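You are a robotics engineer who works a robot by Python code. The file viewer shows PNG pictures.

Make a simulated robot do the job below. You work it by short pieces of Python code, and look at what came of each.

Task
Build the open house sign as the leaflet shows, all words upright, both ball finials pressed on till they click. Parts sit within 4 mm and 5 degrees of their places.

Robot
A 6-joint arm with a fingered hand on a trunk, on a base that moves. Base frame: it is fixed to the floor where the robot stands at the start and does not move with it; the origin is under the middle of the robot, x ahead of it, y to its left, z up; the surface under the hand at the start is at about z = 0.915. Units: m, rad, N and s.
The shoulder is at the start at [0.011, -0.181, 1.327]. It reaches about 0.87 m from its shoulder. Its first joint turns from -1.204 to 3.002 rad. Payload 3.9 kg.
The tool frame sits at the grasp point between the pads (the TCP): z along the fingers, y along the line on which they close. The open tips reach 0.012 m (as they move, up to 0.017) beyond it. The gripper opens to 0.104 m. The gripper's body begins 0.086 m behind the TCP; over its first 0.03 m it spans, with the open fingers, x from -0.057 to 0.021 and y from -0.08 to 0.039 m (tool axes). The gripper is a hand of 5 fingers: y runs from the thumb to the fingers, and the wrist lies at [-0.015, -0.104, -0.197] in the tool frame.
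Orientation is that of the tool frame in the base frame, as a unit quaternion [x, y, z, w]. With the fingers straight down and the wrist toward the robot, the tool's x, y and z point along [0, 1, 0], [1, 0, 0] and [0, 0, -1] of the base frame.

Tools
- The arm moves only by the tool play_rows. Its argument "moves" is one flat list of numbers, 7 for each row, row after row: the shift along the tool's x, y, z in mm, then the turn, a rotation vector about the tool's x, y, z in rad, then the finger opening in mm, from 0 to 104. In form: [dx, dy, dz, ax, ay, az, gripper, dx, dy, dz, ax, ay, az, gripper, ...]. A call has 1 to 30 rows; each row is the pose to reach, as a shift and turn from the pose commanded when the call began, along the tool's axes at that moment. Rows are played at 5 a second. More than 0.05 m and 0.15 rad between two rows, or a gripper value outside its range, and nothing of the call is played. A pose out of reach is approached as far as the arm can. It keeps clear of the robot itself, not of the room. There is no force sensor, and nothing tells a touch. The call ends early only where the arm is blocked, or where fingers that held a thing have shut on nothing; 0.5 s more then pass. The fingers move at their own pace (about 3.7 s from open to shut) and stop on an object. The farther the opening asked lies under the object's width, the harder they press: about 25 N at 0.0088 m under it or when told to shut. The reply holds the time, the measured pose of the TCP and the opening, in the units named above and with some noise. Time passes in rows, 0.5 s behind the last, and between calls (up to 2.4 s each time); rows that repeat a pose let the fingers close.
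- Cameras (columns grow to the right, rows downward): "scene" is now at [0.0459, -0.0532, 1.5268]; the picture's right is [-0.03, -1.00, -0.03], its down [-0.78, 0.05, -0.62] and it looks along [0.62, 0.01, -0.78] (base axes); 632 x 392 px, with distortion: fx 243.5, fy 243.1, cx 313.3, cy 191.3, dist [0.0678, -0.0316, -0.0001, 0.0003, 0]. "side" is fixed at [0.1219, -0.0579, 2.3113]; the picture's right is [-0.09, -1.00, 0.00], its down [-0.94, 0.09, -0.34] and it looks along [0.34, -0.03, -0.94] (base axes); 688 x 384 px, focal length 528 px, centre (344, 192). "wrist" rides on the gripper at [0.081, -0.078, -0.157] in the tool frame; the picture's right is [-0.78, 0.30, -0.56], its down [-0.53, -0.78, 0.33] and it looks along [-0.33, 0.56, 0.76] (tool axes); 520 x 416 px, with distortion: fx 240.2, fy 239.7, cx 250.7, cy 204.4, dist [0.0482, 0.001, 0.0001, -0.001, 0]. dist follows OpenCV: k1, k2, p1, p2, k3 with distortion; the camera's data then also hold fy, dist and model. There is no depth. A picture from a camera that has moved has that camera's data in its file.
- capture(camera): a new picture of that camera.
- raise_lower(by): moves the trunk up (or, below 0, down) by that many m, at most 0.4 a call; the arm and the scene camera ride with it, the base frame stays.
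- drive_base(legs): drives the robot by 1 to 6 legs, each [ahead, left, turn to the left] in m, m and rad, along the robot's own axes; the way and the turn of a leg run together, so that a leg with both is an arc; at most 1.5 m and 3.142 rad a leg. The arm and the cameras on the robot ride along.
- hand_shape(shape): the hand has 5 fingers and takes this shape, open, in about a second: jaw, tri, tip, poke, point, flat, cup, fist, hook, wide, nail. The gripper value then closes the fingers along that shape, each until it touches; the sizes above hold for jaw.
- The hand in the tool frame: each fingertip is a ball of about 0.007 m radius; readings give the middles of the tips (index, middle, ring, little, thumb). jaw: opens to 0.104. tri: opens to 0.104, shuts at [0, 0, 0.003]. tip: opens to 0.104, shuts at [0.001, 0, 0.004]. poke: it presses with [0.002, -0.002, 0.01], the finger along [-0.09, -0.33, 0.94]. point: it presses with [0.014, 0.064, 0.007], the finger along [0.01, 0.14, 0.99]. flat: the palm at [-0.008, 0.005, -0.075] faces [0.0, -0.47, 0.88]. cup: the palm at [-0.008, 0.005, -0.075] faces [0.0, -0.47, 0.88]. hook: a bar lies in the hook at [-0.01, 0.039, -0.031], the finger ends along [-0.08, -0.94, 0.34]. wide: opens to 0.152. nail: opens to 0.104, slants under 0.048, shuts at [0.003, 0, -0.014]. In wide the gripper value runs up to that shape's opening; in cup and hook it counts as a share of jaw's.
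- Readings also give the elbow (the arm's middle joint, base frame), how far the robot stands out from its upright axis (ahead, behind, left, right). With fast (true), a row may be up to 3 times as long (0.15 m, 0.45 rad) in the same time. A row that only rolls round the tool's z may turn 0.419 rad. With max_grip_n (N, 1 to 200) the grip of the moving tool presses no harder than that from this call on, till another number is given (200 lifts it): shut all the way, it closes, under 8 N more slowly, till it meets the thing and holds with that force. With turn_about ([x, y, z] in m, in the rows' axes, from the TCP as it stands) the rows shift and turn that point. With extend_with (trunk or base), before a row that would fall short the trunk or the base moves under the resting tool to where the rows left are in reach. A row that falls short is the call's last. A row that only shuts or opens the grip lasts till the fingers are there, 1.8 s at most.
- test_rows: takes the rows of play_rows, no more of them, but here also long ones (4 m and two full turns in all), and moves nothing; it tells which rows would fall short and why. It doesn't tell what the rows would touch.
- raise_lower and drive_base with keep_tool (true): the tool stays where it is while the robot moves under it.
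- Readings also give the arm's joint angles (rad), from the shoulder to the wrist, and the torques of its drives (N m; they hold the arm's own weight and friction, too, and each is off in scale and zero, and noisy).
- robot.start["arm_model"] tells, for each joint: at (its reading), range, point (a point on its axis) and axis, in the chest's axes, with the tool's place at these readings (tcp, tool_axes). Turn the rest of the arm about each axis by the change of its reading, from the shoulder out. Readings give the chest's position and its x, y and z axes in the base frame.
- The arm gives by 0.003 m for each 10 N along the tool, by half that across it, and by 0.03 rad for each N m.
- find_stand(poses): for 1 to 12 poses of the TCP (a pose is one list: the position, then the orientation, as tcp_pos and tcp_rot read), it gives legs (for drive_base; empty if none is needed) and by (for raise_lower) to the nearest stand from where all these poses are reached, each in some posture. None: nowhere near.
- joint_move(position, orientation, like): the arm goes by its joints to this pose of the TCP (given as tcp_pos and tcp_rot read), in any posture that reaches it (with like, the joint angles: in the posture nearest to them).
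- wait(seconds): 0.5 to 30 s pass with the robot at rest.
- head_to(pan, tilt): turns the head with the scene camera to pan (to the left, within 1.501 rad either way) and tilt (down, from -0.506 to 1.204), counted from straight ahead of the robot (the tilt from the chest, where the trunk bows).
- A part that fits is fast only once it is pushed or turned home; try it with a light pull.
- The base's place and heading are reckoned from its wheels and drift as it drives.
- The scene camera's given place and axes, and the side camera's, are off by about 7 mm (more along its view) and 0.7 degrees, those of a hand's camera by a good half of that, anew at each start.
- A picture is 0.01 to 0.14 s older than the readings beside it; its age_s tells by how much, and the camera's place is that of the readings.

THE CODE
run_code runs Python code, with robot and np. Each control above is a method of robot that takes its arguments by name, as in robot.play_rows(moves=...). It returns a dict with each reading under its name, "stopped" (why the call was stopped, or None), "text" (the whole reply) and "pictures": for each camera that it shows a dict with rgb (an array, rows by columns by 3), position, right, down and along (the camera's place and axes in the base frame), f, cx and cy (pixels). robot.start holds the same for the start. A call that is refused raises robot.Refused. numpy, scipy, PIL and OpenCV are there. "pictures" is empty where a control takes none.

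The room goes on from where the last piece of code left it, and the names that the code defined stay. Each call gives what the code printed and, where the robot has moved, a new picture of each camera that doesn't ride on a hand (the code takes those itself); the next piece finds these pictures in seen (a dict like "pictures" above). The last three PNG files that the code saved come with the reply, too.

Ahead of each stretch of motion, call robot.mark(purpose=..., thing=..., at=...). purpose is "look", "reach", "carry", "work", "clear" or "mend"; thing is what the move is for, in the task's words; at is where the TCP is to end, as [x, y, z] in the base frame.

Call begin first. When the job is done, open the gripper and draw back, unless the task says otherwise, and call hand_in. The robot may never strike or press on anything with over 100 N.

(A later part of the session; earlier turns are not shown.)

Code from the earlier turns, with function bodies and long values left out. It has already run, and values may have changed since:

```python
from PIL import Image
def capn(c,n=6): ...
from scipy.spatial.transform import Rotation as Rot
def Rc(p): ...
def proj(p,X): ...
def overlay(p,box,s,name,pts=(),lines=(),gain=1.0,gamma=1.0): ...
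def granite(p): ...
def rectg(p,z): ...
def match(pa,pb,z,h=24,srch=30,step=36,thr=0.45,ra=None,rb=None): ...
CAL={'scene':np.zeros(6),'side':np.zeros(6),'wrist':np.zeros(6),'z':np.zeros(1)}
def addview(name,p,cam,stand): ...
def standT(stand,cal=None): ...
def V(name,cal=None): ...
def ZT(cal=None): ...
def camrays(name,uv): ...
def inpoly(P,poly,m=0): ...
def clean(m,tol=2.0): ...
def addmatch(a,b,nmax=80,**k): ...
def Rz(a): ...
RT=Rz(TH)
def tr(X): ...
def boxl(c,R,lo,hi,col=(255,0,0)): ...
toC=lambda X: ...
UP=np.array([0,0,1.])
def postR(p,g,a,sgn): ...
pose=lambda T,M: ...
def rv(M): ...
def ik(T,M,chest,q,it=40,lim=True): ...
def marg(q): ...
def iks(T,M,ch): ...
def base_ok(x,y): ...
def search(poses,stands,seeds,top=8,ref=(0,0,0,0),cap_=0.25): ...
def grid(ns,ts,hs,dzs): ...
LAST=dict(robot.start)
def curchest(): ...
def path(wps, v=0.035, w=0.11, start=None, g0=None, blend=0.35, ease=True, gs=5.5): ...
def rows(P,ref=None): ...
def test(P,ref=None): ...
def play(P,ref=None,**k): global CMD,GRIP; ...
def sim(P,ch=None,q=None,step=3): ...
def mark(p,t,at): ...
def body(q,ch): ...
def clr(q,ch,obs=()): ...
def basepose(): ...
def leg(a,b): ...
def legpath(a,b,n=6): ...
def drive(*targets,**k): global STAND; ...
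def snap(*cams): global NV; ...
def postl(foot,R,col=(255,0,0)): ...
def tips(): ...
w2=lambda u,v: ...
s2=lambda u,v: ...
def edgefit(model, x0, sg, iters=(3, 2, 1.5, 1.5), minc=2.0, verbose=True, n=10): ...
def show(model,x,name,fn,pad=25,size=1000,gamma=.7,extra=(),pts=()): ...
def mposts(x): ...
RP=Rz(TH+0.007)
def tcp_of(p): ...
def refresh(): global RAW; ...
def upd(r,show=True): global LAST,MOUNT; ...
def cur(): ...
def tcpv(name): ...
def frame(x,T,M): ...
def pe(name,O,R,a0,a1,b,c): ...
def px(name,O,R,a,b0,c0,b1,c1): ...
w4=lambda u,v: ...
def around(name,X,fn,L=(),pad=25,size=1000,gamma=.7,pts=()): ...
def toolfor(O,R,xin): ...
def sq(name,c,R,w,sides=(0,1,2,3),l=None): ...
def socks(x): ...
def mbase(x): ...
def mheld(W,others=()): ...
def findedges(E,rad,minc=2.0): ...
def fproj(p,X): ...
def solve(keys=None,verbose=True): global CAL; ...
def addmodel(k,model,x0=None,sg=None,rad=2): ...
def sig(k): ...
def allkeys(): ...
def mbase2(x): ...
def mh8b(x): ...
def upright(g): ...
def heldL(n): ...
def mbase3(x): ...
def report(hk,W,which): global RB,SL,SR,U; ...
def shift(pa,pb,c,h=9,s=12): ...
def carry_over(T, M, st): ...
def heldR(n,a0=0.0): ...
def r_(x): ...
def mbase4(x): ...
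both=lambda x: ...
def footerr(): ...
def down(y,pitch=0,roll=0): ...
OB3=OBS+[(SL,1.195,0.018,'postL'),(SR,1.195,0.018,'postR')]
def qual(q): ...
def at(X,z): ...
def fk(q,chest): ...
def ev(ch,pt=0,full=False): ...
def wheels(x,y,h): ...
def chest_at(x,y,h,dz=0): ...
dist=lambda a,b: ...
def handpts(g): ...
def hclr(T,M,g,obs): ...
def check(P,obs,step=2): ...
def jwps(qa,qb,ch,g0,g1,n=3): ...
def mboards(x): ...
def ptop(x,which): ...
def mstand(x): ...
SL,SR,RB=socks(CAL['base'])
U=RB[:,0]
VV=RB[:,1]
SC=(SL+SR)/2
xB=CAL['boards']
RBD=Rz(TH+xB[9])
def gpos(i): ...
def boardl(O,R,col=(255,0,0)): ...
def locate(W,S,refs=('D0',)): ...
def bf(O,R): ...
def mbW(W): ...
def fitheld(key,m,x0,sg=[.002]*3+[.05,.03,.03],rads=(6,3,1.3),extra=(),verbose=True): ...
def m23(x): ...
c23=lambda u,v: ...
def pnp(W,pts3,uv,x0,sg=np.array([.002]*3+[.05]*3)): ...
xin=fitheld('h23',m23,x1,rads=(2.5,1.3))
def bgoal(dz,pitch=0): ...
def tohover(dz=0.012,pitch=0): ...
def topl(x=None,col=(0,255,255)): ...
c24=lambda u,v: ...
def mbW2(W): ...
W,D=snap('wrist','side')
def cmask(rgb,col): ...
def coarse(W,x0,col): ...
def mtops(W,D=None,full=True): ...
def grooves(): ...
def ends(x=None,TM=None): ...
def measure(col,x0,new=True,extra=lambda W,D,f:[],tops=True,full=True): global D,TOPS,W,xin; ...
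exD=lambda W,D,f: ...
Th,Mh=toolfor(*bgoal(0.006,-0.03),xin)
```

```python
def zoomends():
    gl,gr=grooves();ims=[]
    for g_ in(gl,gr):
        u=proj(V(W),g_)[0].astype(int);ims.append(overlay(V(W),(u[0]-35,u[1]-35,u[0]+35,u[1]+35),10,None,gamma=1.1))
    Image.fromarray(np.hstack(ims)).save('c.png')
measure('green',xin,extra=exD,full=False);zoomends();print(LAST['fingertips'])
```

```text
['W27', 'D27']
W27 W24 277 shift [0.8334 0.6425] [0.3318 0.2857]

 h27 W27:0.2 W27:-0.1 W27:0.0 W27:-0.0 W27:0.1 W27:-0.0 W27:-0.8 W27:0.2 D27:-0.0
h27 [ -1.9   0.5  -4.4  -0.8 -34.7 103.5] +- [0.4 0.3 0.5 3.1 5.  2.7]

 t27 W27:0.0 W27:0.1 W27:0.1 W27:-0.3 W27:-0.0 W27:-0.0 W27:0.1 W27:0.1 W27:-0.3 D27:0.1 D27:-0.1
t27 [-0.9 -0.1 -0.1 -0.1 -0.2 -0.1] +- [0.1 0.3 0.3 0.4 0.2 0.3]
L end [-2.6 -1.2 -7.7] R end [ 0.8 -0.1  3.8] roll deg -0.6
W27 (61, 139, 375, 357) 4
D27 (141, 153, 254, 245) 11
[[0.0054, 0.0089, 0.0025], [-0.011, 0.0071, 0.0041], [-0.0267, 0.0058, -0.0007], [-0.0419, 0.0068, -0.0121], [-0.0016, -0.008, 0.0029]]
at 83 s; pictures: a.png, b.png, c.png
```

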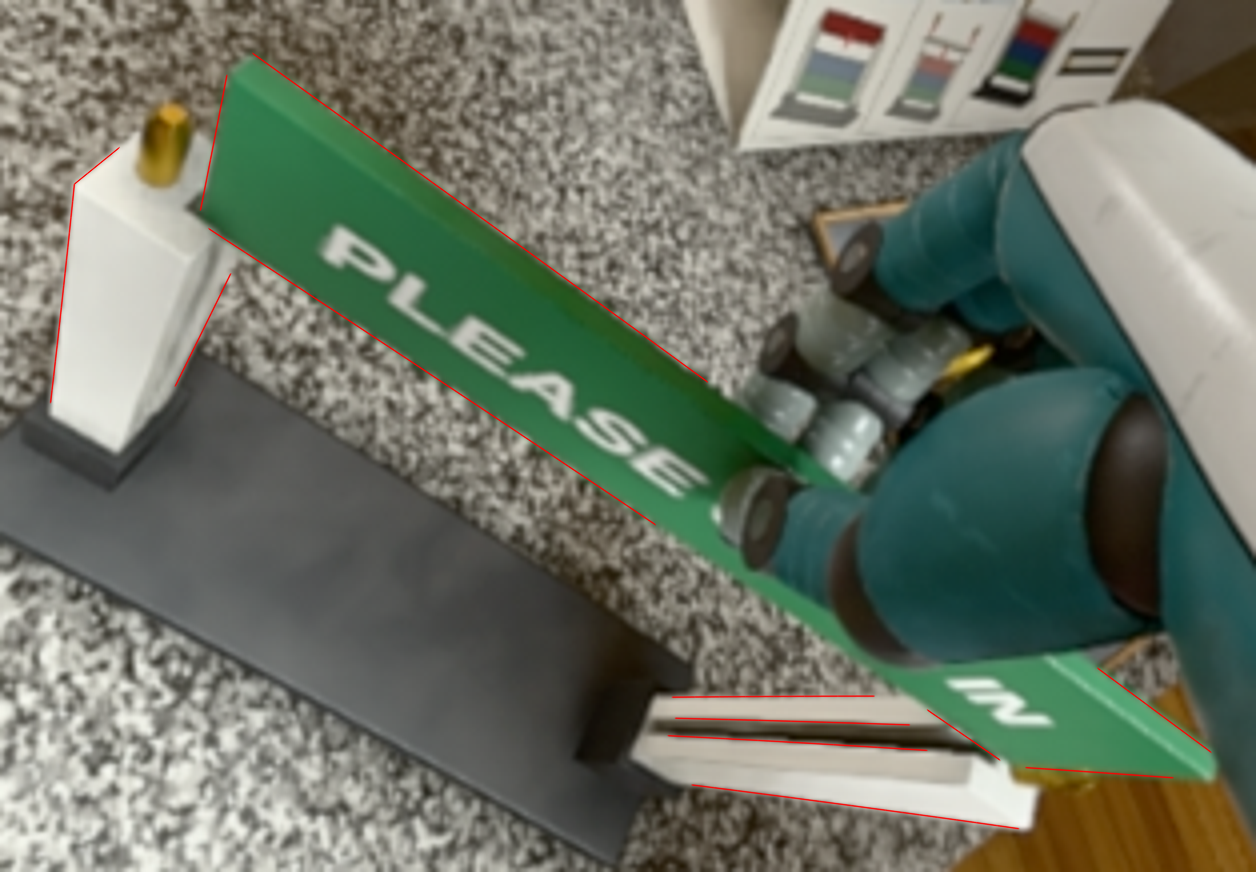

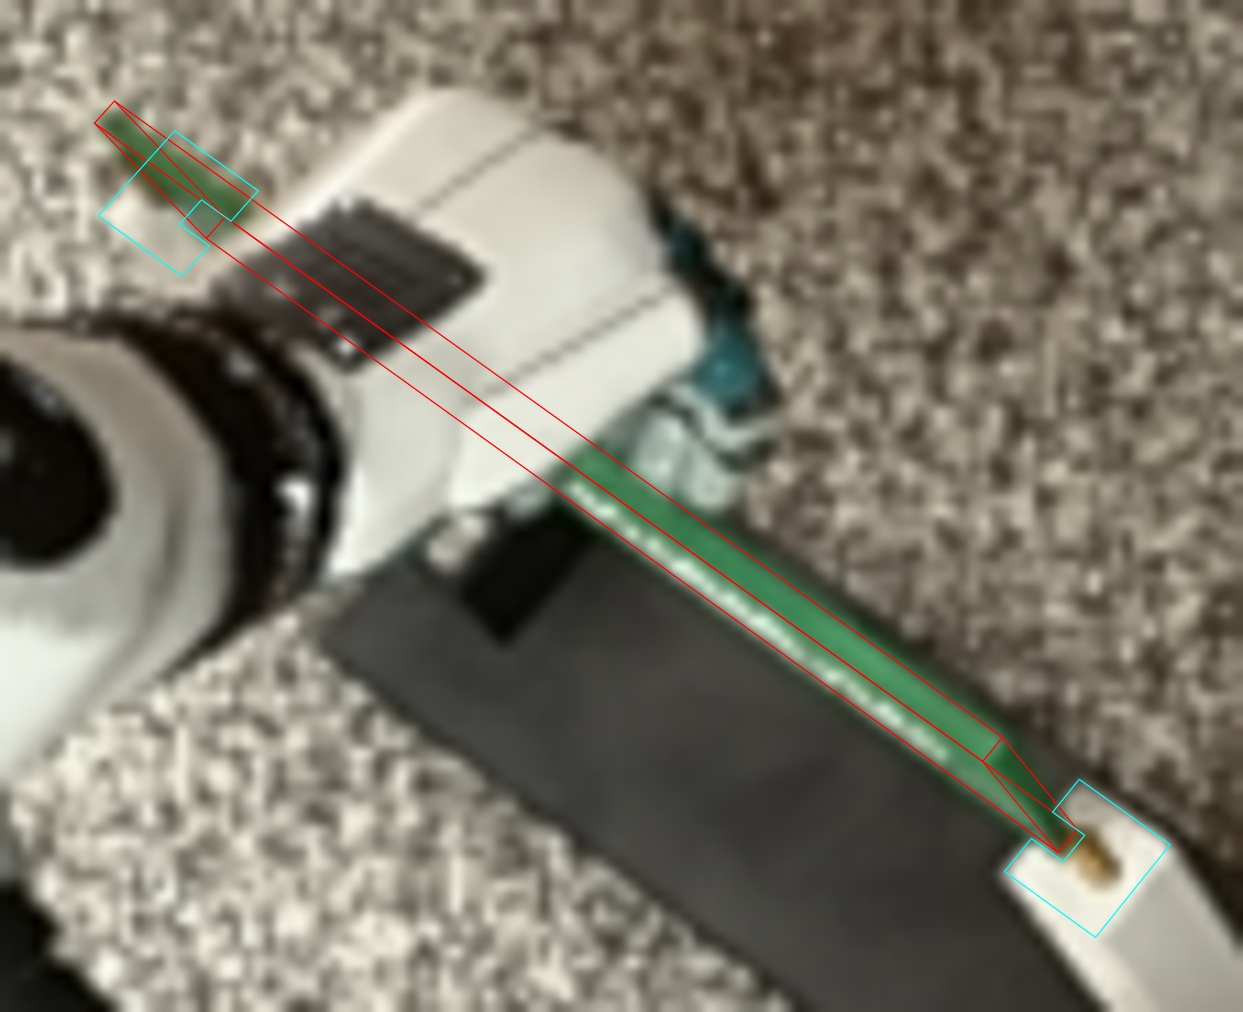

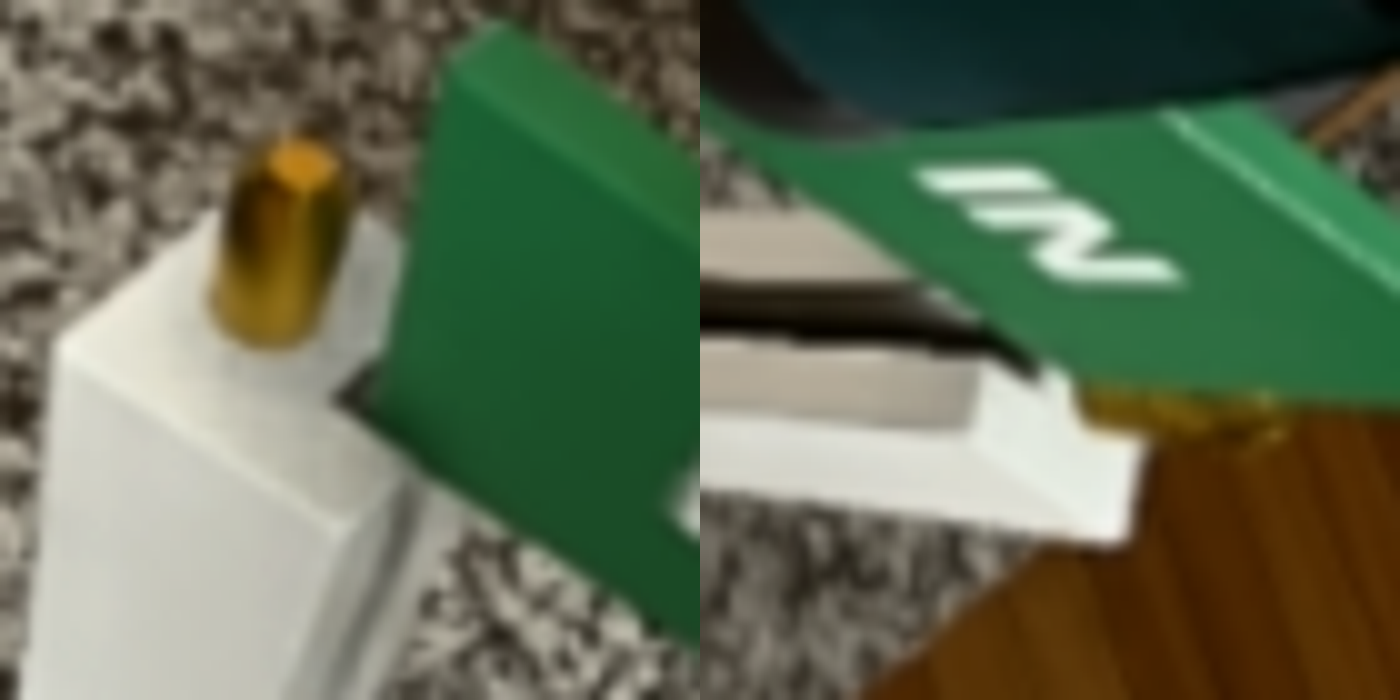

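```python
def rel(du=0,dv=0,dz=0,dpitch=0,dyaw=0,TM=None):
    T,M=TM or cur();c=T-UP*0.054;R=Rot.from_rotvec(-VV*dpitch+UP*dyaw).as_matrix()
    return c+R@(T-c)+RB@[du,dv,dz],R@M
P=[(*rel(.0008,0,-.002,.012),0),(*rel(.0008,0,-.005,.024),0),(*rel(.0008,0,-.009,.032),0)]
play(P)
```

```text
t 83.6 stop None tcp [0.552  0.2502 1.2111] w 0.0036 q [1.307, -0.19, 0.0, 0.714, -0.709, -1.798, 1.148] tau [21.95, -1.55, 0.15, 7.46, -1.34, 0.43, -0.17]
   err mm [ 0.7 -1.9 -0.5] deg [0.09 0.24 0.02]
at 84 s; pictures: scene, side
```

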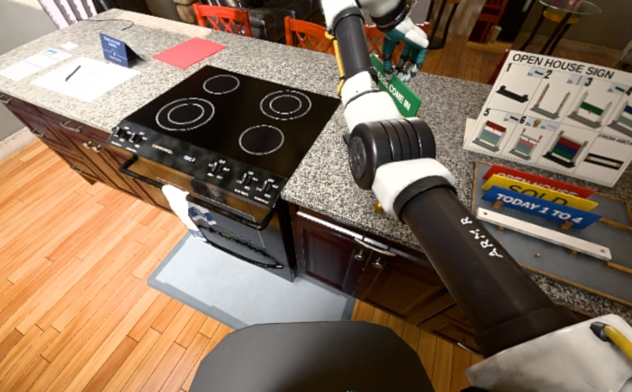

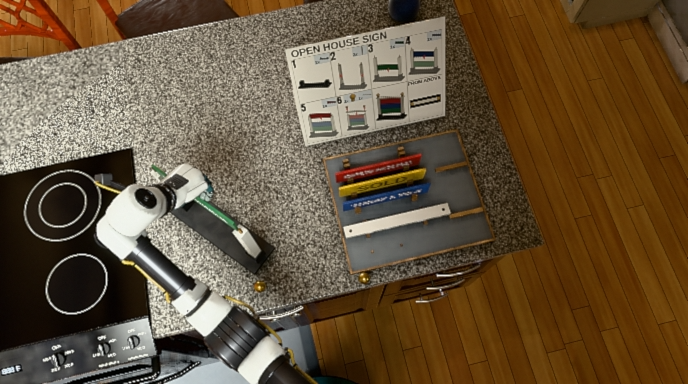

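```python
measure('green',xin,extra=exD,full=False);zoomends();print(LAST['fingertips'])
```

```text
['W28', 'D28']
W28 W24 276 shift [-0.0931  2.2967] [0.35   0.6608]

 h28 W28:-0.2 W28:0.3 W28:-0.0 W28:0.0 W28:0.2 W28:-0.1 W28:-0.4 W28:-0.1 D28:-0.3
h28 [ -1.3  -0.5  -4.2   1.1 -35.1 103.4] +- [0.4 0.3 0.5 3.2 4.9 2.6]

 t28 W28:0.1 W28:0.1 W28:0.3 W28:-0.2 W28:-0.0 W28:-0.1 W28:-0.1 W28:0.0 W28:-0.2 D28:0.1 D28:-0.2
t28 [-1.1 -0.8 -0.1  0.4 -0.5 -0.1] +- [0.1 0.2 0.3 0.4 0.2 0.3]
L end [ -2.   -0.9 -14. ] R end [ 0.5 -0.3 -9.6] roll deg -0.2
W28 (65, 139, 375, 359) 4
D28 (141, 154, 254, 245) 11
[[0.0061, 0.0089, 0.0026], [-0.011, 0.0071, 0.0041], [-0.0267, 0.0058, -0.0007], [-0.0419, 0.0068, -0.0121], [0.0001, -0.0081, 0.0031]]
at 84 s; pictures: a.png, b.png, c.png
```

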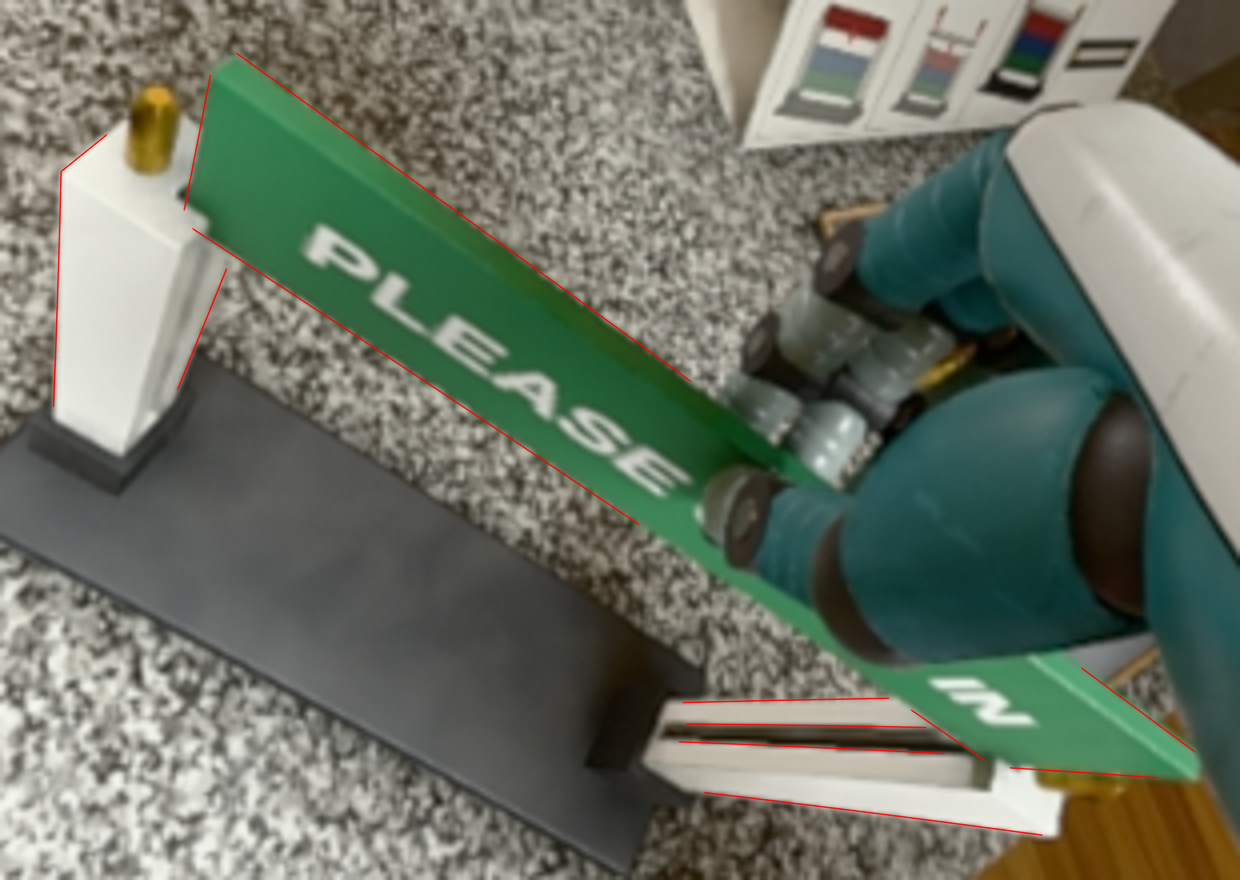

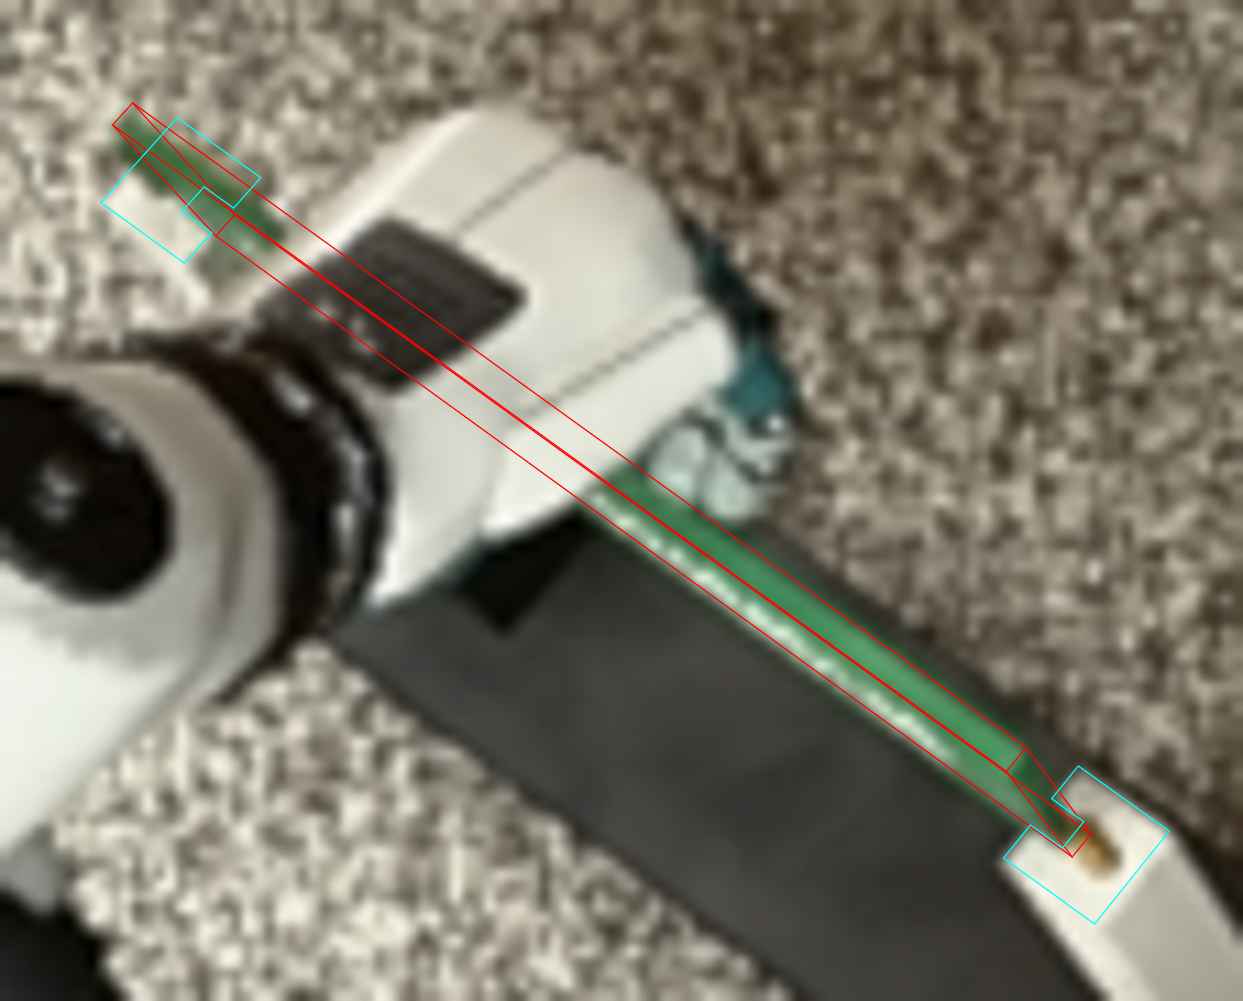

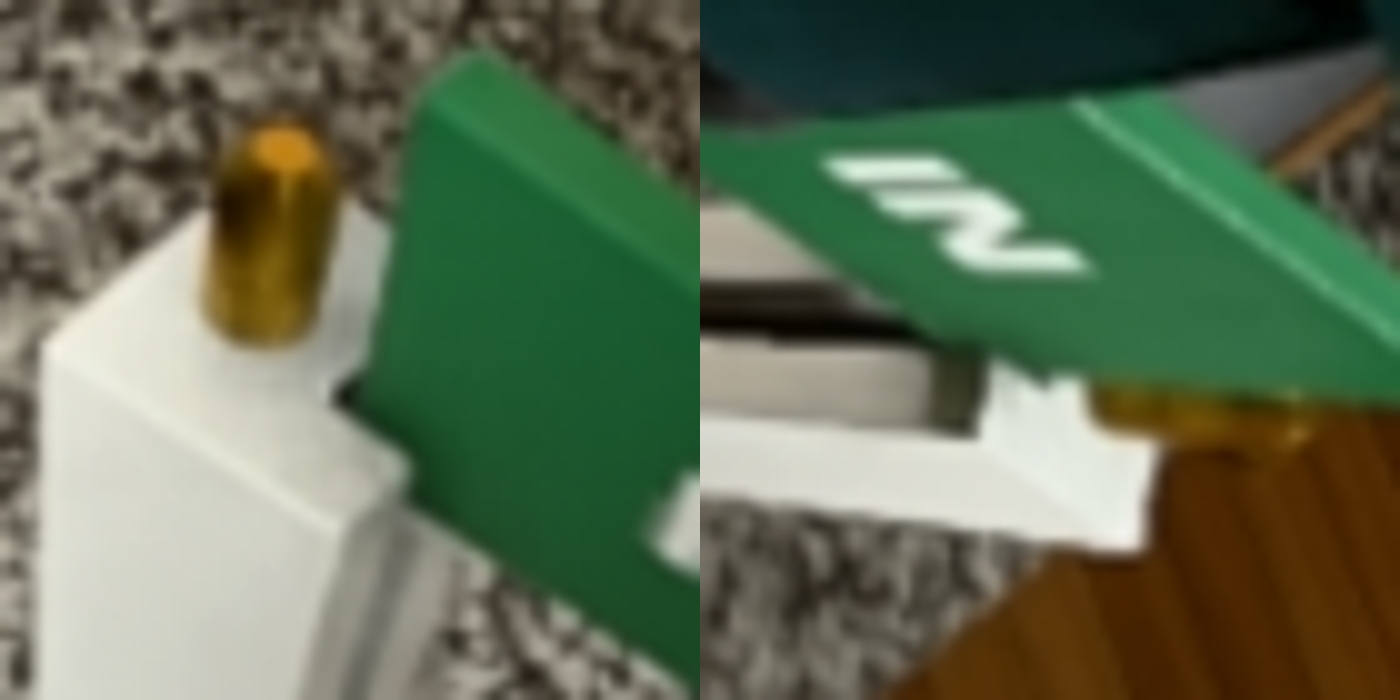

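```python
def slide(zbot):
    gl,gr=grooves();s=(gl[2]-zbot)/0.2;c=at((gl+gr)/2*(1-s)+SC*s,zbot);R=down(-VV)
    return toolfor(c+UP*0.06,R,xin)
def slipchk(ref): p=capn('wrist',3);return [shift(V(ref),p,c,h=7,s=14) for c in((155,207),(222,248))]
T1,M1=slide(1.14);T2,M2=slide(1.08);T3,M3=slide(0.977)
P=path([(T1,M1,0,0.012),(T2,M2,0,0.02)]);check(P+[(T3,M3,0)],OB3,4)
play(P);s=slipchk(W);print(s)
if max(np.linalg.norm(a) for a,_ in s)<3:
    play(path([(T3+UP*.015,M3,0,0.022),(T3,M3,0,0.008)]));print(slipchk(W))
W,S=snap('wrist','scene');overlay(V(W),(0,60,420,400),3,'a.png',[],boardl(at(SC,1.038),down(-VV)),gamma=.8);
```

```text
0 [0.552 0.25  1.209] [ 1.3  -0.19  0.    0.73 -0.71 -1.79  1.15]  (0.093, 'palm-postR') (0.064, 'postR', 12)
4 [0.551 0.251 1.152] [ 1.17 -0.19  0.    0.8  -0.72 -1.73  1.18]  (0.053, 'palm-postR') (0.059, 'postR', 12)
7 [0.551 0.251 1.033] [ 1.   -0.18  0.    0.73 -0.73 -1.54  1.32]  (0.037, 'palm-postR') (0.047, 'postR', 20)
8 rows: every row is in reach

t 85.4 stop None tcp [0.551  0.251  1.1365] w 0.0036 q [1.143, -0.194, 0.0, 0.792, -0.724, -1.709, 1.199] tau [21.13, -1.79, 0.26, 7.5, -1.42, 0.48, -0.07]
   err mm [-0.4  0.4  0.6] deg [-0.32 -0.19 -0.3 ]
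[(array([0.  , 0.25]), 1.0), (array([0.  , 0.25]), 1.0)]
t 87.3 stop None tcp [0.5519 0.2511 1.034 ] w 0.0041 q [1.002, -0.185, 0.0, 0.728, -0.723, -1.534, 1.321] tau [19.38, -1.04, 0.66, 7.41, -1.23, 0.49, -0.06]
   err mm [0.6 0.1 1.2] deg [ 0.35 -0.2  -0.11]
[(array([0. , 0.5]), 1.0), (array([0.  , 0.25]), 0.99)]
['W29', 'S29']
at 87 s; pictures: scene, side, a.png
```

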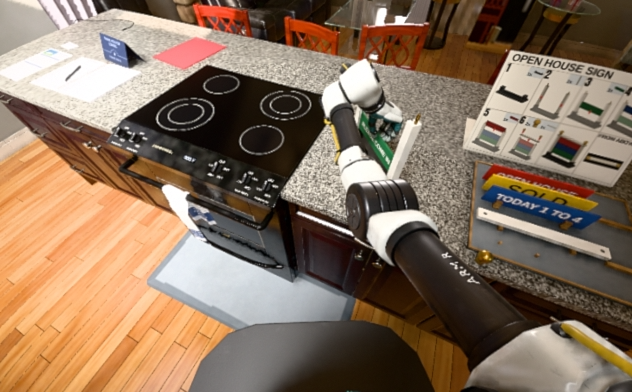

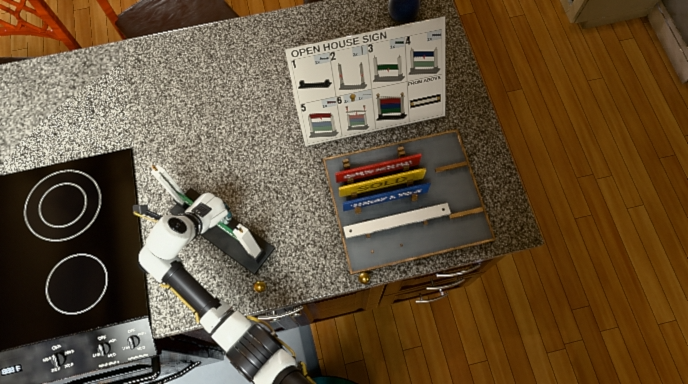

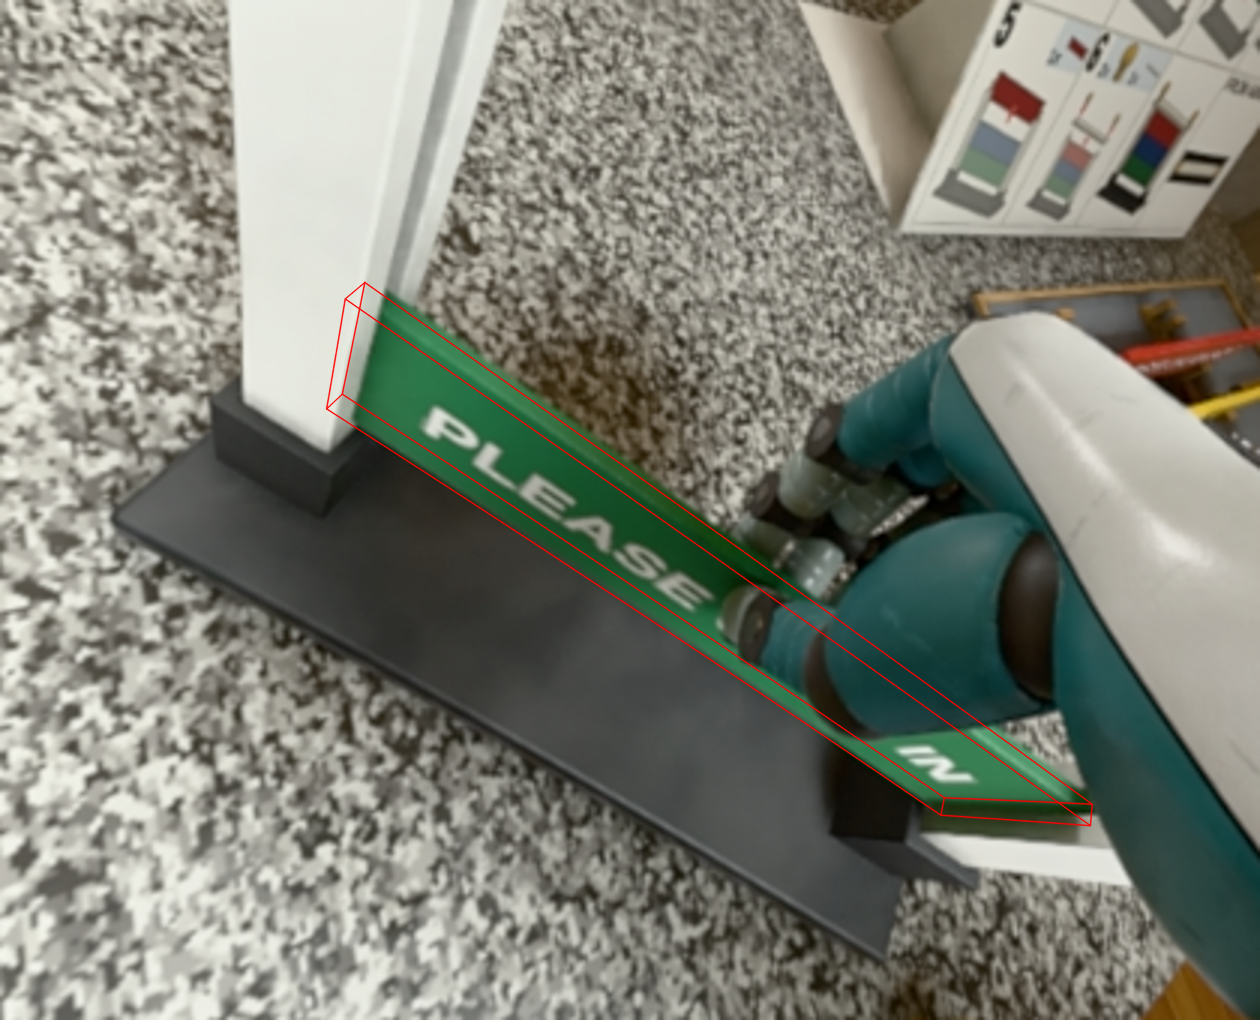

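```python
refresh();T,M=cur();MK=Rz(0.06)@down(RBD[:,0]);ch=curchest()
for i in(3,1):
    for dz in(0,0.05,0.1): q,n=ik(gpos(i)+UP*dz,MK,ch,[.6,.6,0,1.1,.6,-1.2,-0.2]);print(i,dz,np.round(q,2),round(n,4))
def outpath(G,Mg,g=20,hz=0.022):
    T,M=cur();rr=rv(M.T@Mg);Mi=lambda s:M@Rot.from_rotvec(rr*s).as_matrix();z=max(1.17,T[2]+0.03)
    return [(T,M,9),(T,M,15)]+path([(T+UP*0.025,M,g,0.018),(at(T,z),M,g),(np.array([0.60,0.09,max(z-.02,1.17)]),Mi(.55),g),(G+UP*0.075,Mg,g),(G+UP*hz,Mg,g,0.02)],v=0.043,g0=15)
G=gpos(3);P=outpath(G,MK);check(P+[(G,MK,20),(G+UP*.045,MK,20),(G+UP*.09,MK,20)],OB3,2)
```

```text
3 0 [-0.05  1.16  0.    1.53  0.89 -0.91  0.46] 0.0
3 0.05 [-0.23  1.45  0.    1.61  1.06 -0.78  0.63] 0.0
3 0.1 [-0.14  1.49  0.    1.66  1.14 -0.88  0.62] 0.0406
1 0 [ 0.64  0.81  0.    0.94  0.66 -1.07 -0.05] 0.0
1 0.05 [ 0.66  0.85  0.    1.04  0.67 -1.19 -0.01] 0.0
1 0.1 [ 0.73  0.88  0.    1.09  0.67 -1.3   0.  ] 0.0
0 [0.552 0.251 1.034] [ 1.   -0.18  0.    0.73 -0.72 -1.53  1.32]  (0.036, 'palm-postR') (0.047, 'postR', 20)
2 [0.552 0.251 1.039] [ 1.   -0.18  0.    0.74 -0.72 -1.54  1.31]  (0.036, 'palm-postR') (0.047, 'postR', 20)
4 [0.552 0.251 1.087] [ 1.06 -0.19  0.    0.79 -0.72 -1.63  1.25]  (0.036, 'palm-postR') (0.047, 'postR', 20)
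6 [0.555 0.241 1.16 ] [ 1.15 -0.17  0.    0.86 -0.7  -1.74  1.12]  (0.052, 'palm-postR') (0.061, 'postR', 12)
8 [0.575 0.173 1.17 ] [ 1.06 -0.03  0.    1.13 -0.55 -1.75  0.8 ]  (0.047, 'palm-postR') (0.049, 'postR', 18)
10 [0.596 0.093 1.167] [ 0.96  0.17  0.    1.34 -0.28 -1.76  0.55]  (0.067, 'fore-postR') (0.076, 'postR', 18)
12 [0.596 0.013 1.14 ] [ 0.79  0.41  0.    1.54  0.03 -1.75  0.47]  (0.099, 'cam-postR') (0.096, 'postR', 22)
14 [ 0.593 -0.068  1.109] [ 0.55  0.73  0.    1.66  0.4  -1.63  0.52]  (0.131, 'cam-postR') (0.127, 'postR', 22)
16 [ 0.589 -0.146  1.079] [ 0.21  1.12  0.    1.69  0.8  -1.27  0.58]  (0.198, 'cam-postR') (0.195, 'postR', 22)
18 [ 0.587 -0.2    1.045] [-0.29  1.54  0.    1.63  1.11 -0.72  0.69] FAIL (0.179, 'palm-counter') (0.2, 'ball2', 16)
20 [ 0.586 -0.201  1.01 ] [-0.59  1.7   0.    1.59  1.07 -0.44  0.91]  (0.145, 'palm-counter') (0.185, 'ball2', 18)
22 [ 0.586 -0.201  0.982] [-0.8   1.79  0.    1.53  0.9  -0.25  1.2 ]  (0.117, 'palm-counter') (0.173, 'ball2', 18)
24 [ 0.586 -0.201  1.072] [-0.13  1.48  0.    1.65  1.14 -0.88  0.6 ] FAIL (0.209, 'palm-counter') (0.213, 'ball2', 16)
25 rows: would fall short: row 25 (row 25: the arm can't take that pose from this posture; short by 0.033 m and 0.0 rad; the last pose is in reach with the trunk moved by -0.25 m; with extend_with the robot looks for a place from which the rows are in reach)
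at 87 s; pictures: scene, side
```

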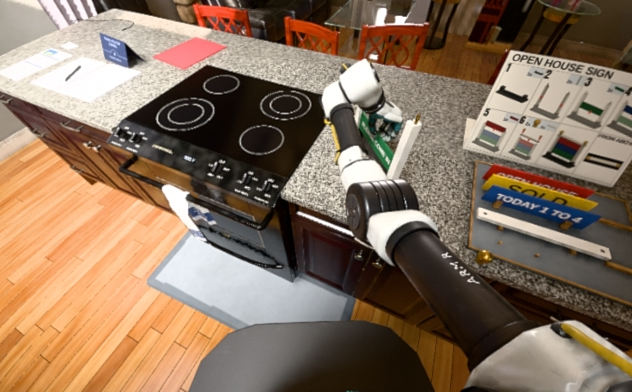

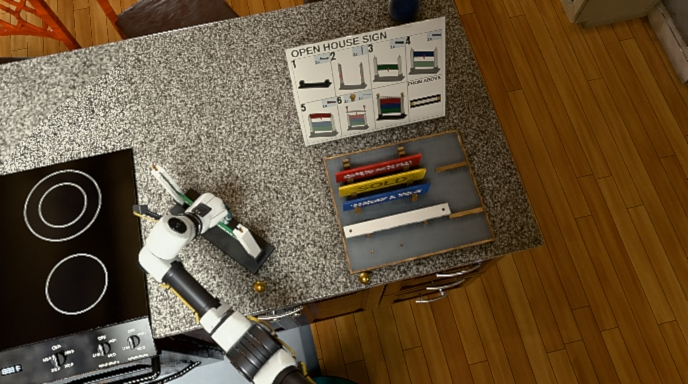

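```python
for q2 in(-.3,-.34,-.38,-.42):
    q=np.array(LAST['joint angles']);q[1]=q2;t_,m_,_,_=fk(q,ch);print(q2,robot.test_rows(moves=rows([(t_,m_,0)]))['text'].split('fingertips')[0][:150])
def ev2(ch):
    Mp=Rz(0.08)@down(-VV);Mk=Rz(0.06)@down(RP[:,0]);qs=[]
    for q_,PL in(([1.1,-.1,0,.8,-.7,-1.6,1.3],[(at(SC,1.255),Mp),(at(SC,1.09),Mp)]),([.6,.6,0,1.1,.6,-1.2,-0.2],[(gpos(1),Mk),(gpos(3)+UP*.05,Mk),(RT@[0.49,-0.292,0.94],Mk),(RT@[0.49,-0.292,0.975],Mk)])):
        for T_,M_ in PL:
            q,n=ik(T_,M_,ch,q_,30);qs.append(q if n<1e-3 else q*np.nan)
    qs=np.array(qs);return 'top q2 %.2f q4 %.2f q6 %.2f | low q4 %.2f | red q4 %.2f | blue q2 %.2f | rail q2 %.2f %.2f'%(qs[0,1],qs[0,3],qs[0,5],qs[1,3],qs[2,3],qs[3,1],qs[4,1],qs[5,1])
b=basepose();print(b,ev2(ch))
for st in[(b[0],b[1],b[2]),(b[0],b[1],.55),(b[0],b[1],.52),(b[0],b[1],.49),(-.115,.045,.53),(-.125,.07,.49),(-.11,.06,.5),(-.12,.08,.45),(-.12,.03,.57)]:
    print(np.round(st,3),ev2(chest_at(*st)),np.round([w[1] for w in wheels(*st)][:2],3))
```

```text
-0.3 every row is in reach

-0.34 every row is in reach

-0.38 would fall short: row 1 (row 1: the arm would meet the robot's body; short by 0.019 m and 0.035 rad; another posture of the arm reaches the last pose;
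-0.42 would fall short: row 1 (row 1: the arm would meet the robot's body; short by 0.05 m and 0.07 rad; another posture of the arm reaches the last pose; w
[-0.121   0.0577  0.5939] top q2 -0.18 q4 0.60 q6 -1.84 | low q4 0.72 | red q4 0.94 | blue q2 1.45 | rail q2 nan nan
[-0.121  0.058  0.594] top q2 -0.19 q4 0.54 q6 -1.81 | low q4 0.66 | red q4 0.92 | blue q2 1.31 | rail q2 nan nan [-0.08  -0.054]
[-0.121  0.058  0.55 ] top q2 -0.23 q4 0.42 q6 -1.76 | low q4 0.57 | red q4 0.84 | blue q2 1.09 | rail q2 1.27 nan [-0.071 -0.061]
[-0.121  0.058  0.52 ] top q2 -0.26 q4 0.32 q6 -1.72 | low q4 0.50 | red q4 0.79 | blue q2 0.98 | rail q2 1.12 1.36 [-0.065 -0.066]
[-0.121  0.058  0.49 ] top q2 nan q4 nan q6 nan | low q4 0.41 | red q4 0.73 | blue q2 0.90 | rail q2 1.02 1.16 [-0.059 -0.071]
[-0.115  0.045  0.53 ] top q2 -0.27 q4 0.26 q6 -1.71 | low q4 0.47 | red q4 0.90 | blue q2 1.00 | rail q2 1.15 nan [-0.063 -0.078]
[-0.125  0.07   0.49 ] top q2 -0.26 q4 0.30 q6 -1.70 | low q4 0.49 | red q4 0.63 | blue q2 0.91 | rail q2 1.04 1.18 [-0.061 -0.058]
[-0.11  0.06  0.5 ] top q2 -0.29 q4 0.43 q6 -1.77 | low q4 0.58 | red q4 0.87 | blue q2 0.98 | rail q2 1.12 1.37 [-0.049 -0.069]
[-0.12  0.08  0.45] top q2 -0.30 q4 0.36 q6 -1.72 | low q4 0.52 | red q4 0.56 | blue q2 0.85 | rail q2 0.98 1.08 [-0.046 -0.056]
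[-0.12  0.03  0.57] top q2 nan q4 nan q6 nan | low q4 0.36 | red q4 0.93 | blue q2 1.06 | rail q2 1.23 nan [-0.078 -0.085]
at 87 s; pictures: scene, side
```

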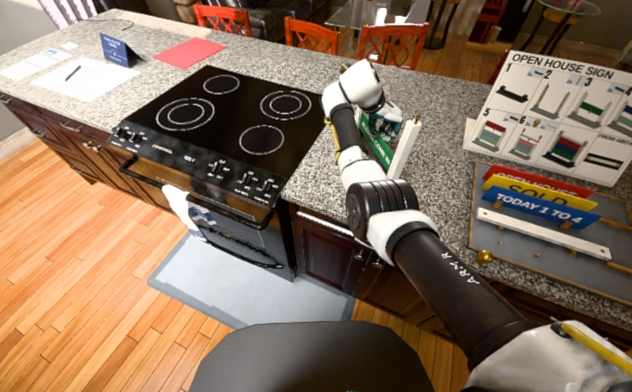

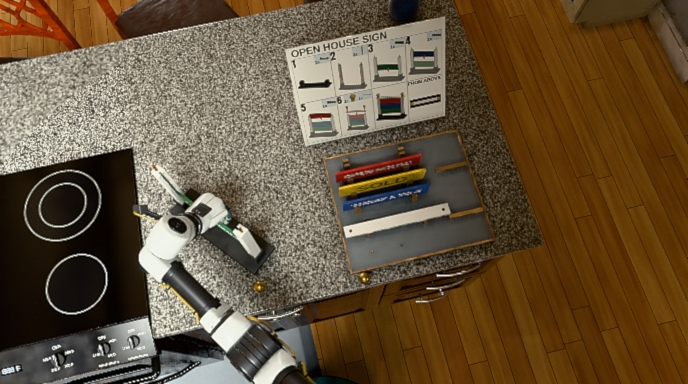

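```python
stQ=(-0.118,0.072,0.50)
Tn,Mn=carry_over(G+UP*0.075+[0,0.02,0],MK,stQ)
T,M=cur();rr=rv(M.T@Mn);Mi=lambda s:M@Rot.from_rotvec(rr*s).as_matrix()
P=[(T,M,9),(T,M,15)]+path([(T+UP*0.025,M,20,0.018),(at(T,1.175),M,20),(np.array([0.60,0.09,1.175]),Mi(.55),20),(Tn,Mn,20)],v=0.043,g0=15);check(P,OB3,4)
mark('clear','green board',Tn);play(P)
mark('reach','blue board',G);drive(stQ)
```

```text
0 [0.552 0.251 1.034] [ 1.   -0.18  0.    0.73 -0.72 -1.53  1.32]  (0.036, 'palm-postR') (0.047, 'postR', 20)
4 [0.552 0.251 1.083] [ 1.05 -0.19  0.    0.79 -0.72 -1.62  1.25]  (0.036, 'palm-postR') (0.047, 'postR', 20)
8 [0.57  0.192 1.175] [ 1.09 -0.08  0.    1.08 -0.6  -1.75  0.86]  (0.05, 'palm-postR') (0.056, 'postR', 18)
12 [0.601 0.053 1.155] [ 0.88  0.31  0.    1.45 -0.07 -1.75  0.43]  (0.086, 'fore-postR') (0.101, 'postR', 22)
16 [ 0.603 -0.093  1.076] [ 0.45  0.85  0.    1.6   0.63 -1.42  0.35]  (0.157, 'cam-postR') (0.154, 'postR', 22)
18 [ 0.604 -0.128  1.057] [ 0.33  0.98  0.    1.57  0.79 -1.27  0.3 ]  (0.192, 'palm-counter') (0.19, 'postR', 22)
19 rows: every row is in reach

t 92.9 stop None tcp [ 0.605  -0.126   1.0537] w 0.0206 q [0.354, 0.956, 0.0, 1.566, 0.77, -1.302, 0.288] tau [11.65, 13.15, 0.54, 5.75, -1.04, 0.74, 0.0]
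   err mm [ 0.9  2.1 -3.7] deg [0.04 0.33 0.08]
t 94.3 stop None tcp [ 0.5874 -0.1774  1.0555] w 0.0206 q [0.353, 0.956, 0.0, 1.567, 0.77, -1.302, 0.29] tau [11.22, 12.09, 0.64, 5.16, -0.88, 0.99, -0.1]
base [-0.1204  0.0719  0.5059] chest [-0.138, 0.0532, 1.3258] [0.0048, -0.0016, 1.0]
at 94 s; pictures: scene, side
```

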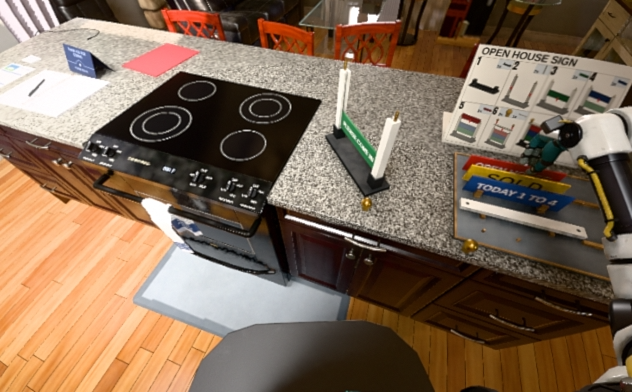

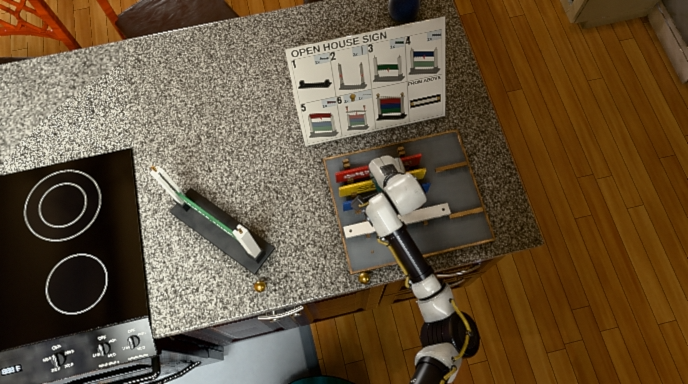

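```python
refresh();W,S,D=snap('wrist','scene','side');locate(W,S,('D0',));print(ev2(curchest()))
overlay(V(W),(0,0,520,416),2,'a.png',[(tips(),(0,255,0))],boardl(RT@[xB[3],xB[4],xB[6]],down(RBD[:,0])),gamma=.8)
L=boardl(at(SC,1.038),down(-VV))+topl();around(S,np.vstack([l[0] for l in L]),'b.png',L,gamma=1);
```

```text
['W30', 'S30', 'D30']
S30 D0 227 shift [ 1.4566 -1.1312] [0.4493 0.3725]
W30 D0 139 shift [ 1.1734 -0.3319] [0.3079 0.3701]
stand [-0.3456  3.2675  8.9996] v [-0.1586  0.2025 -0.0147  1.3595 -1.1997  0.9724] tcp [ 0.5886 -0.1786  1.0555] base [-0.1193  0.0706  0.506 ]
top q2 -0.27 q4 0.48 q6 -1.78 | low q4 0.62 | red q4 0.82 | blue q2 1.01 | rail q2 1.17 nan
S30 (314, 41, 426, 197) 6
at 94 s; pictures: a.png, b.png
```

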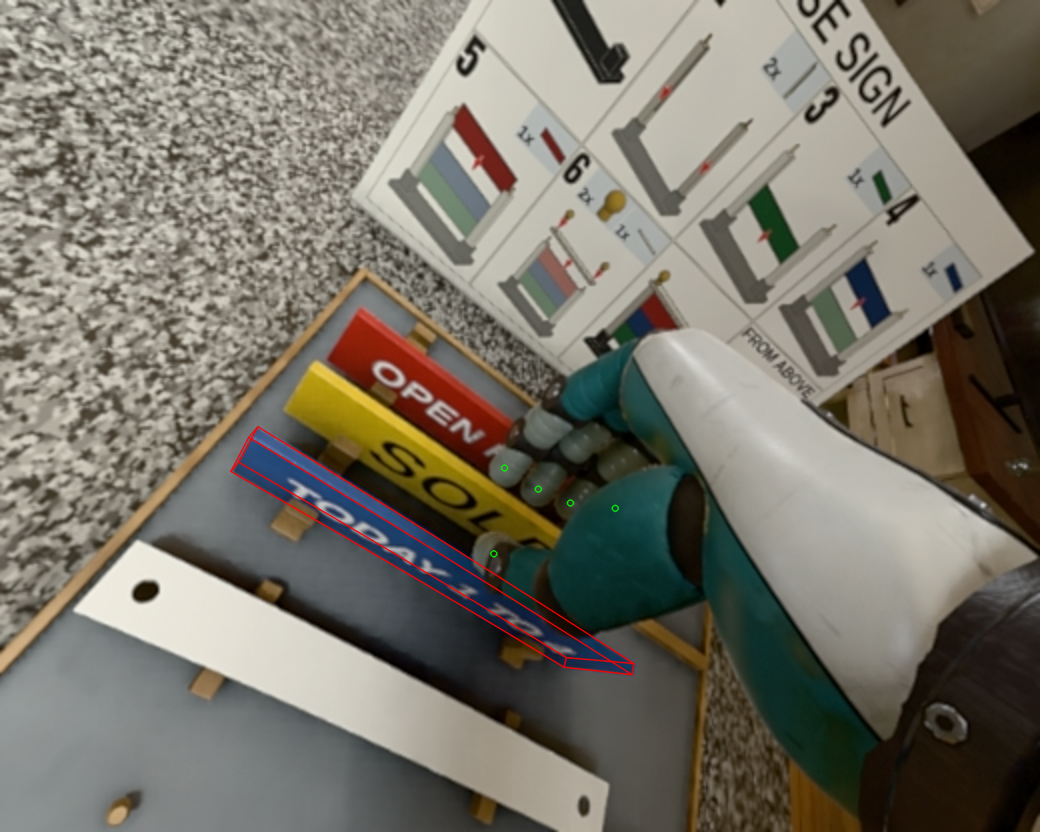

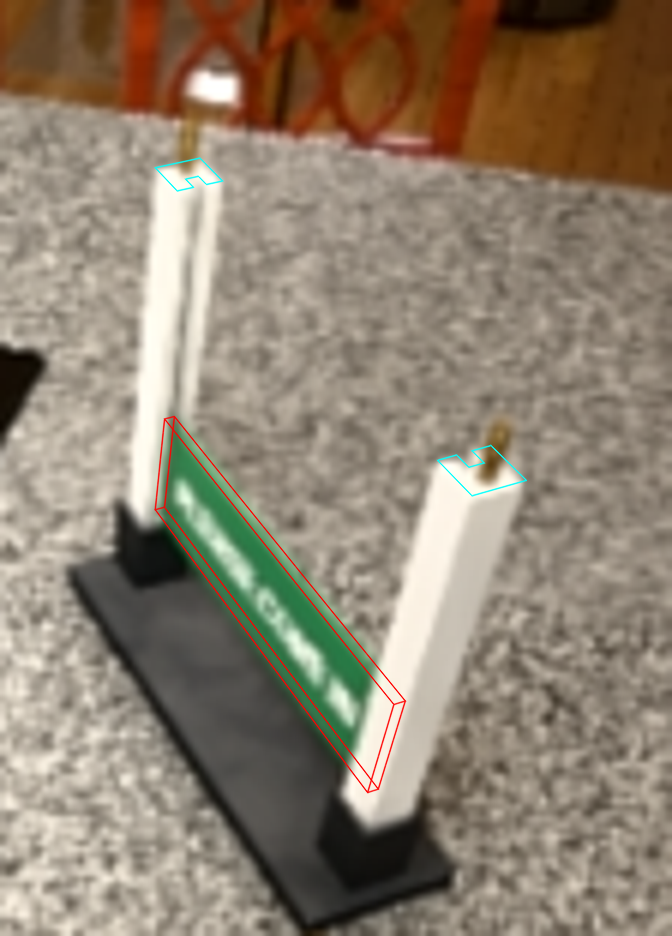

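```python
def gpos(i): return RT@[xB[i]-0.0006,xB[4]+0.0025,xB[6]-0.007]
G=gpos(3);mark('reach','blue board',G)
play(path([(G+UP*0.028,MK,20,0.03),(G+UP*.002,MK,19,0.014)]))
r=play([(G,MK,13),(G,MK,8),(G,MK,0),(G,MK,0)],max_grip_n=10);print(LAST['fingertips'])
W,=snap('wrist');T,M=cur();O=RT@[xB[3],xB[4],xB[6]];R=down(RBD[:,0]);xin=np.r_[M.T@(O-T),rv(M.T@R)];print(xin)
overlay(V(W),(50,120,380,350),3.6,'a.png',[(tips(),(0,255,0))],boardl(O,R),gamma=.7)
def fetchpath(x,dz=0.012,pitch=-0.02):
    Th,Mh=toolfor(*bgoal(dz,pitch),x);T,M=cur();rr=rv(M.T@Mh);Mi=lambda s:M@Rot.from_rotvec(rr*s).as_matrix();up=UP*(0.036-dz)
    return path([(T+UP*.022,M,0,.013),(T+UP*.075+RT[:,1]*.004,M,0,.03),(np.array([0.645,0.05,1.17]),Mi(.25),0),(Th-VV*0.07+up-U*0.01,Mi(.85),0),(Th+up,Mh,0,0.025),(Th,Mh,0,0.012)],w=0.1,v=0.038)
xg=np.array([-0.002,0.0005,-0.006,0.0,-0.02,0.08]);TOPS=CAL['t28'].copy()
P=fetchpath(xg);check(P,OB3,3)
```

```text
t 96.2 stop None tcp [ 0.5872 -0.2012  0.9832] w 0.02 q [0.243, 0.927, 0.0, 1.466, 0.763, -1.119, 0.236] tau [10.31, 13.0, -0.58, 6.12, -0.95, 0.84, -0.02]
   err mm [ 0.2 -0.7 -0.4] deg [-0.    0.3   0.17]
t 98.6 stop None tcp [ 0.5866 -0.1989  0.9824] w 0.0037 q [0.237, 0.925, 0.0, 1.47, 0.756, -1.108, 0.248] tau [9.74, 13.75, 0.49, 5.76, -0.81, 0.78, -0.02]
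   err mm [-0.4  1.6  0.7] deg [ 0.23 -0.07 -0.1 ]
[[0.0061, 0.0076, 0.0029], [-0.0097, 0.0069, 0.0039], [-0.0283, 0.0054, 0.0016], [-0.0431, 0.0056, -0.0115], [-0.0003, -0.0099, 0.0033]]
['W31']
[-0.0041  0.0006 -0.0063  0.0019 -0.0038  0.0583]
0 [ 0.587 -0.199  0.986] [ 0.24  0.92  0.    1.47  0.75 -1.11  0.25]  (0.121, 'palm-counter') (0.178, 'ball2', 18)
3 [ 0.587 -0.194  1.041] [ 0.29  1.    0.    1.55  0.81 -1.22  0.3 ]  (0.176, 'palm-counter') (0.202, 'ball2', 18)
6 [ 0.606 -0.113  1.095] [ 0.62  0.69  0.    1.53  0.47 -1.53  0.29]  (0.164, 'elbow-ball2') (0.171, 'postR', 22)
9 [ 0.63  -0.013  1.141] [ 0.92  0.37  0.    1.32  0.08 -1.63  0.27]  (0.125, 'cam-postR') (0.122, 'postR', 22)
12 [0.635 0.081 1.188] [ 1.14  0.12  0.    1.06 -0.25 -1.62  0.43]  (0.084, 'fore-postR') (0.123, 'postR', 19)
15 [0.608 0.168 1.239] [ 1.36 -0.09  0.    0.74 -0.55 -1.68  0.81]  (0.111, 'fore0-postR') (0.115, 'postR', 16)
18 [0.567 0.235 1.257] [ 1.5  -0.23  0.    0.48 -0.66 -1.74  1.13]  (0.134, 'palm-postR') (0.096, 'postR', 12)
21 [0.552 0.252 1.236] [ 1.45 -0.27  0.    0.49 -0.69 -1.76  1.21]  (0.119, 'palm-postR') (0.079, 'postR', 12)
22 [0.552 0.252 1.233] [ 1.44 -0.27  0.    0.5  -0.69 -1.76  1.21]  (0.116, 'palm-postR') (0.077, 'postR', 12)
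23 rows: every row is in reach
at 99 s; pictures: scene, side, a.png
```

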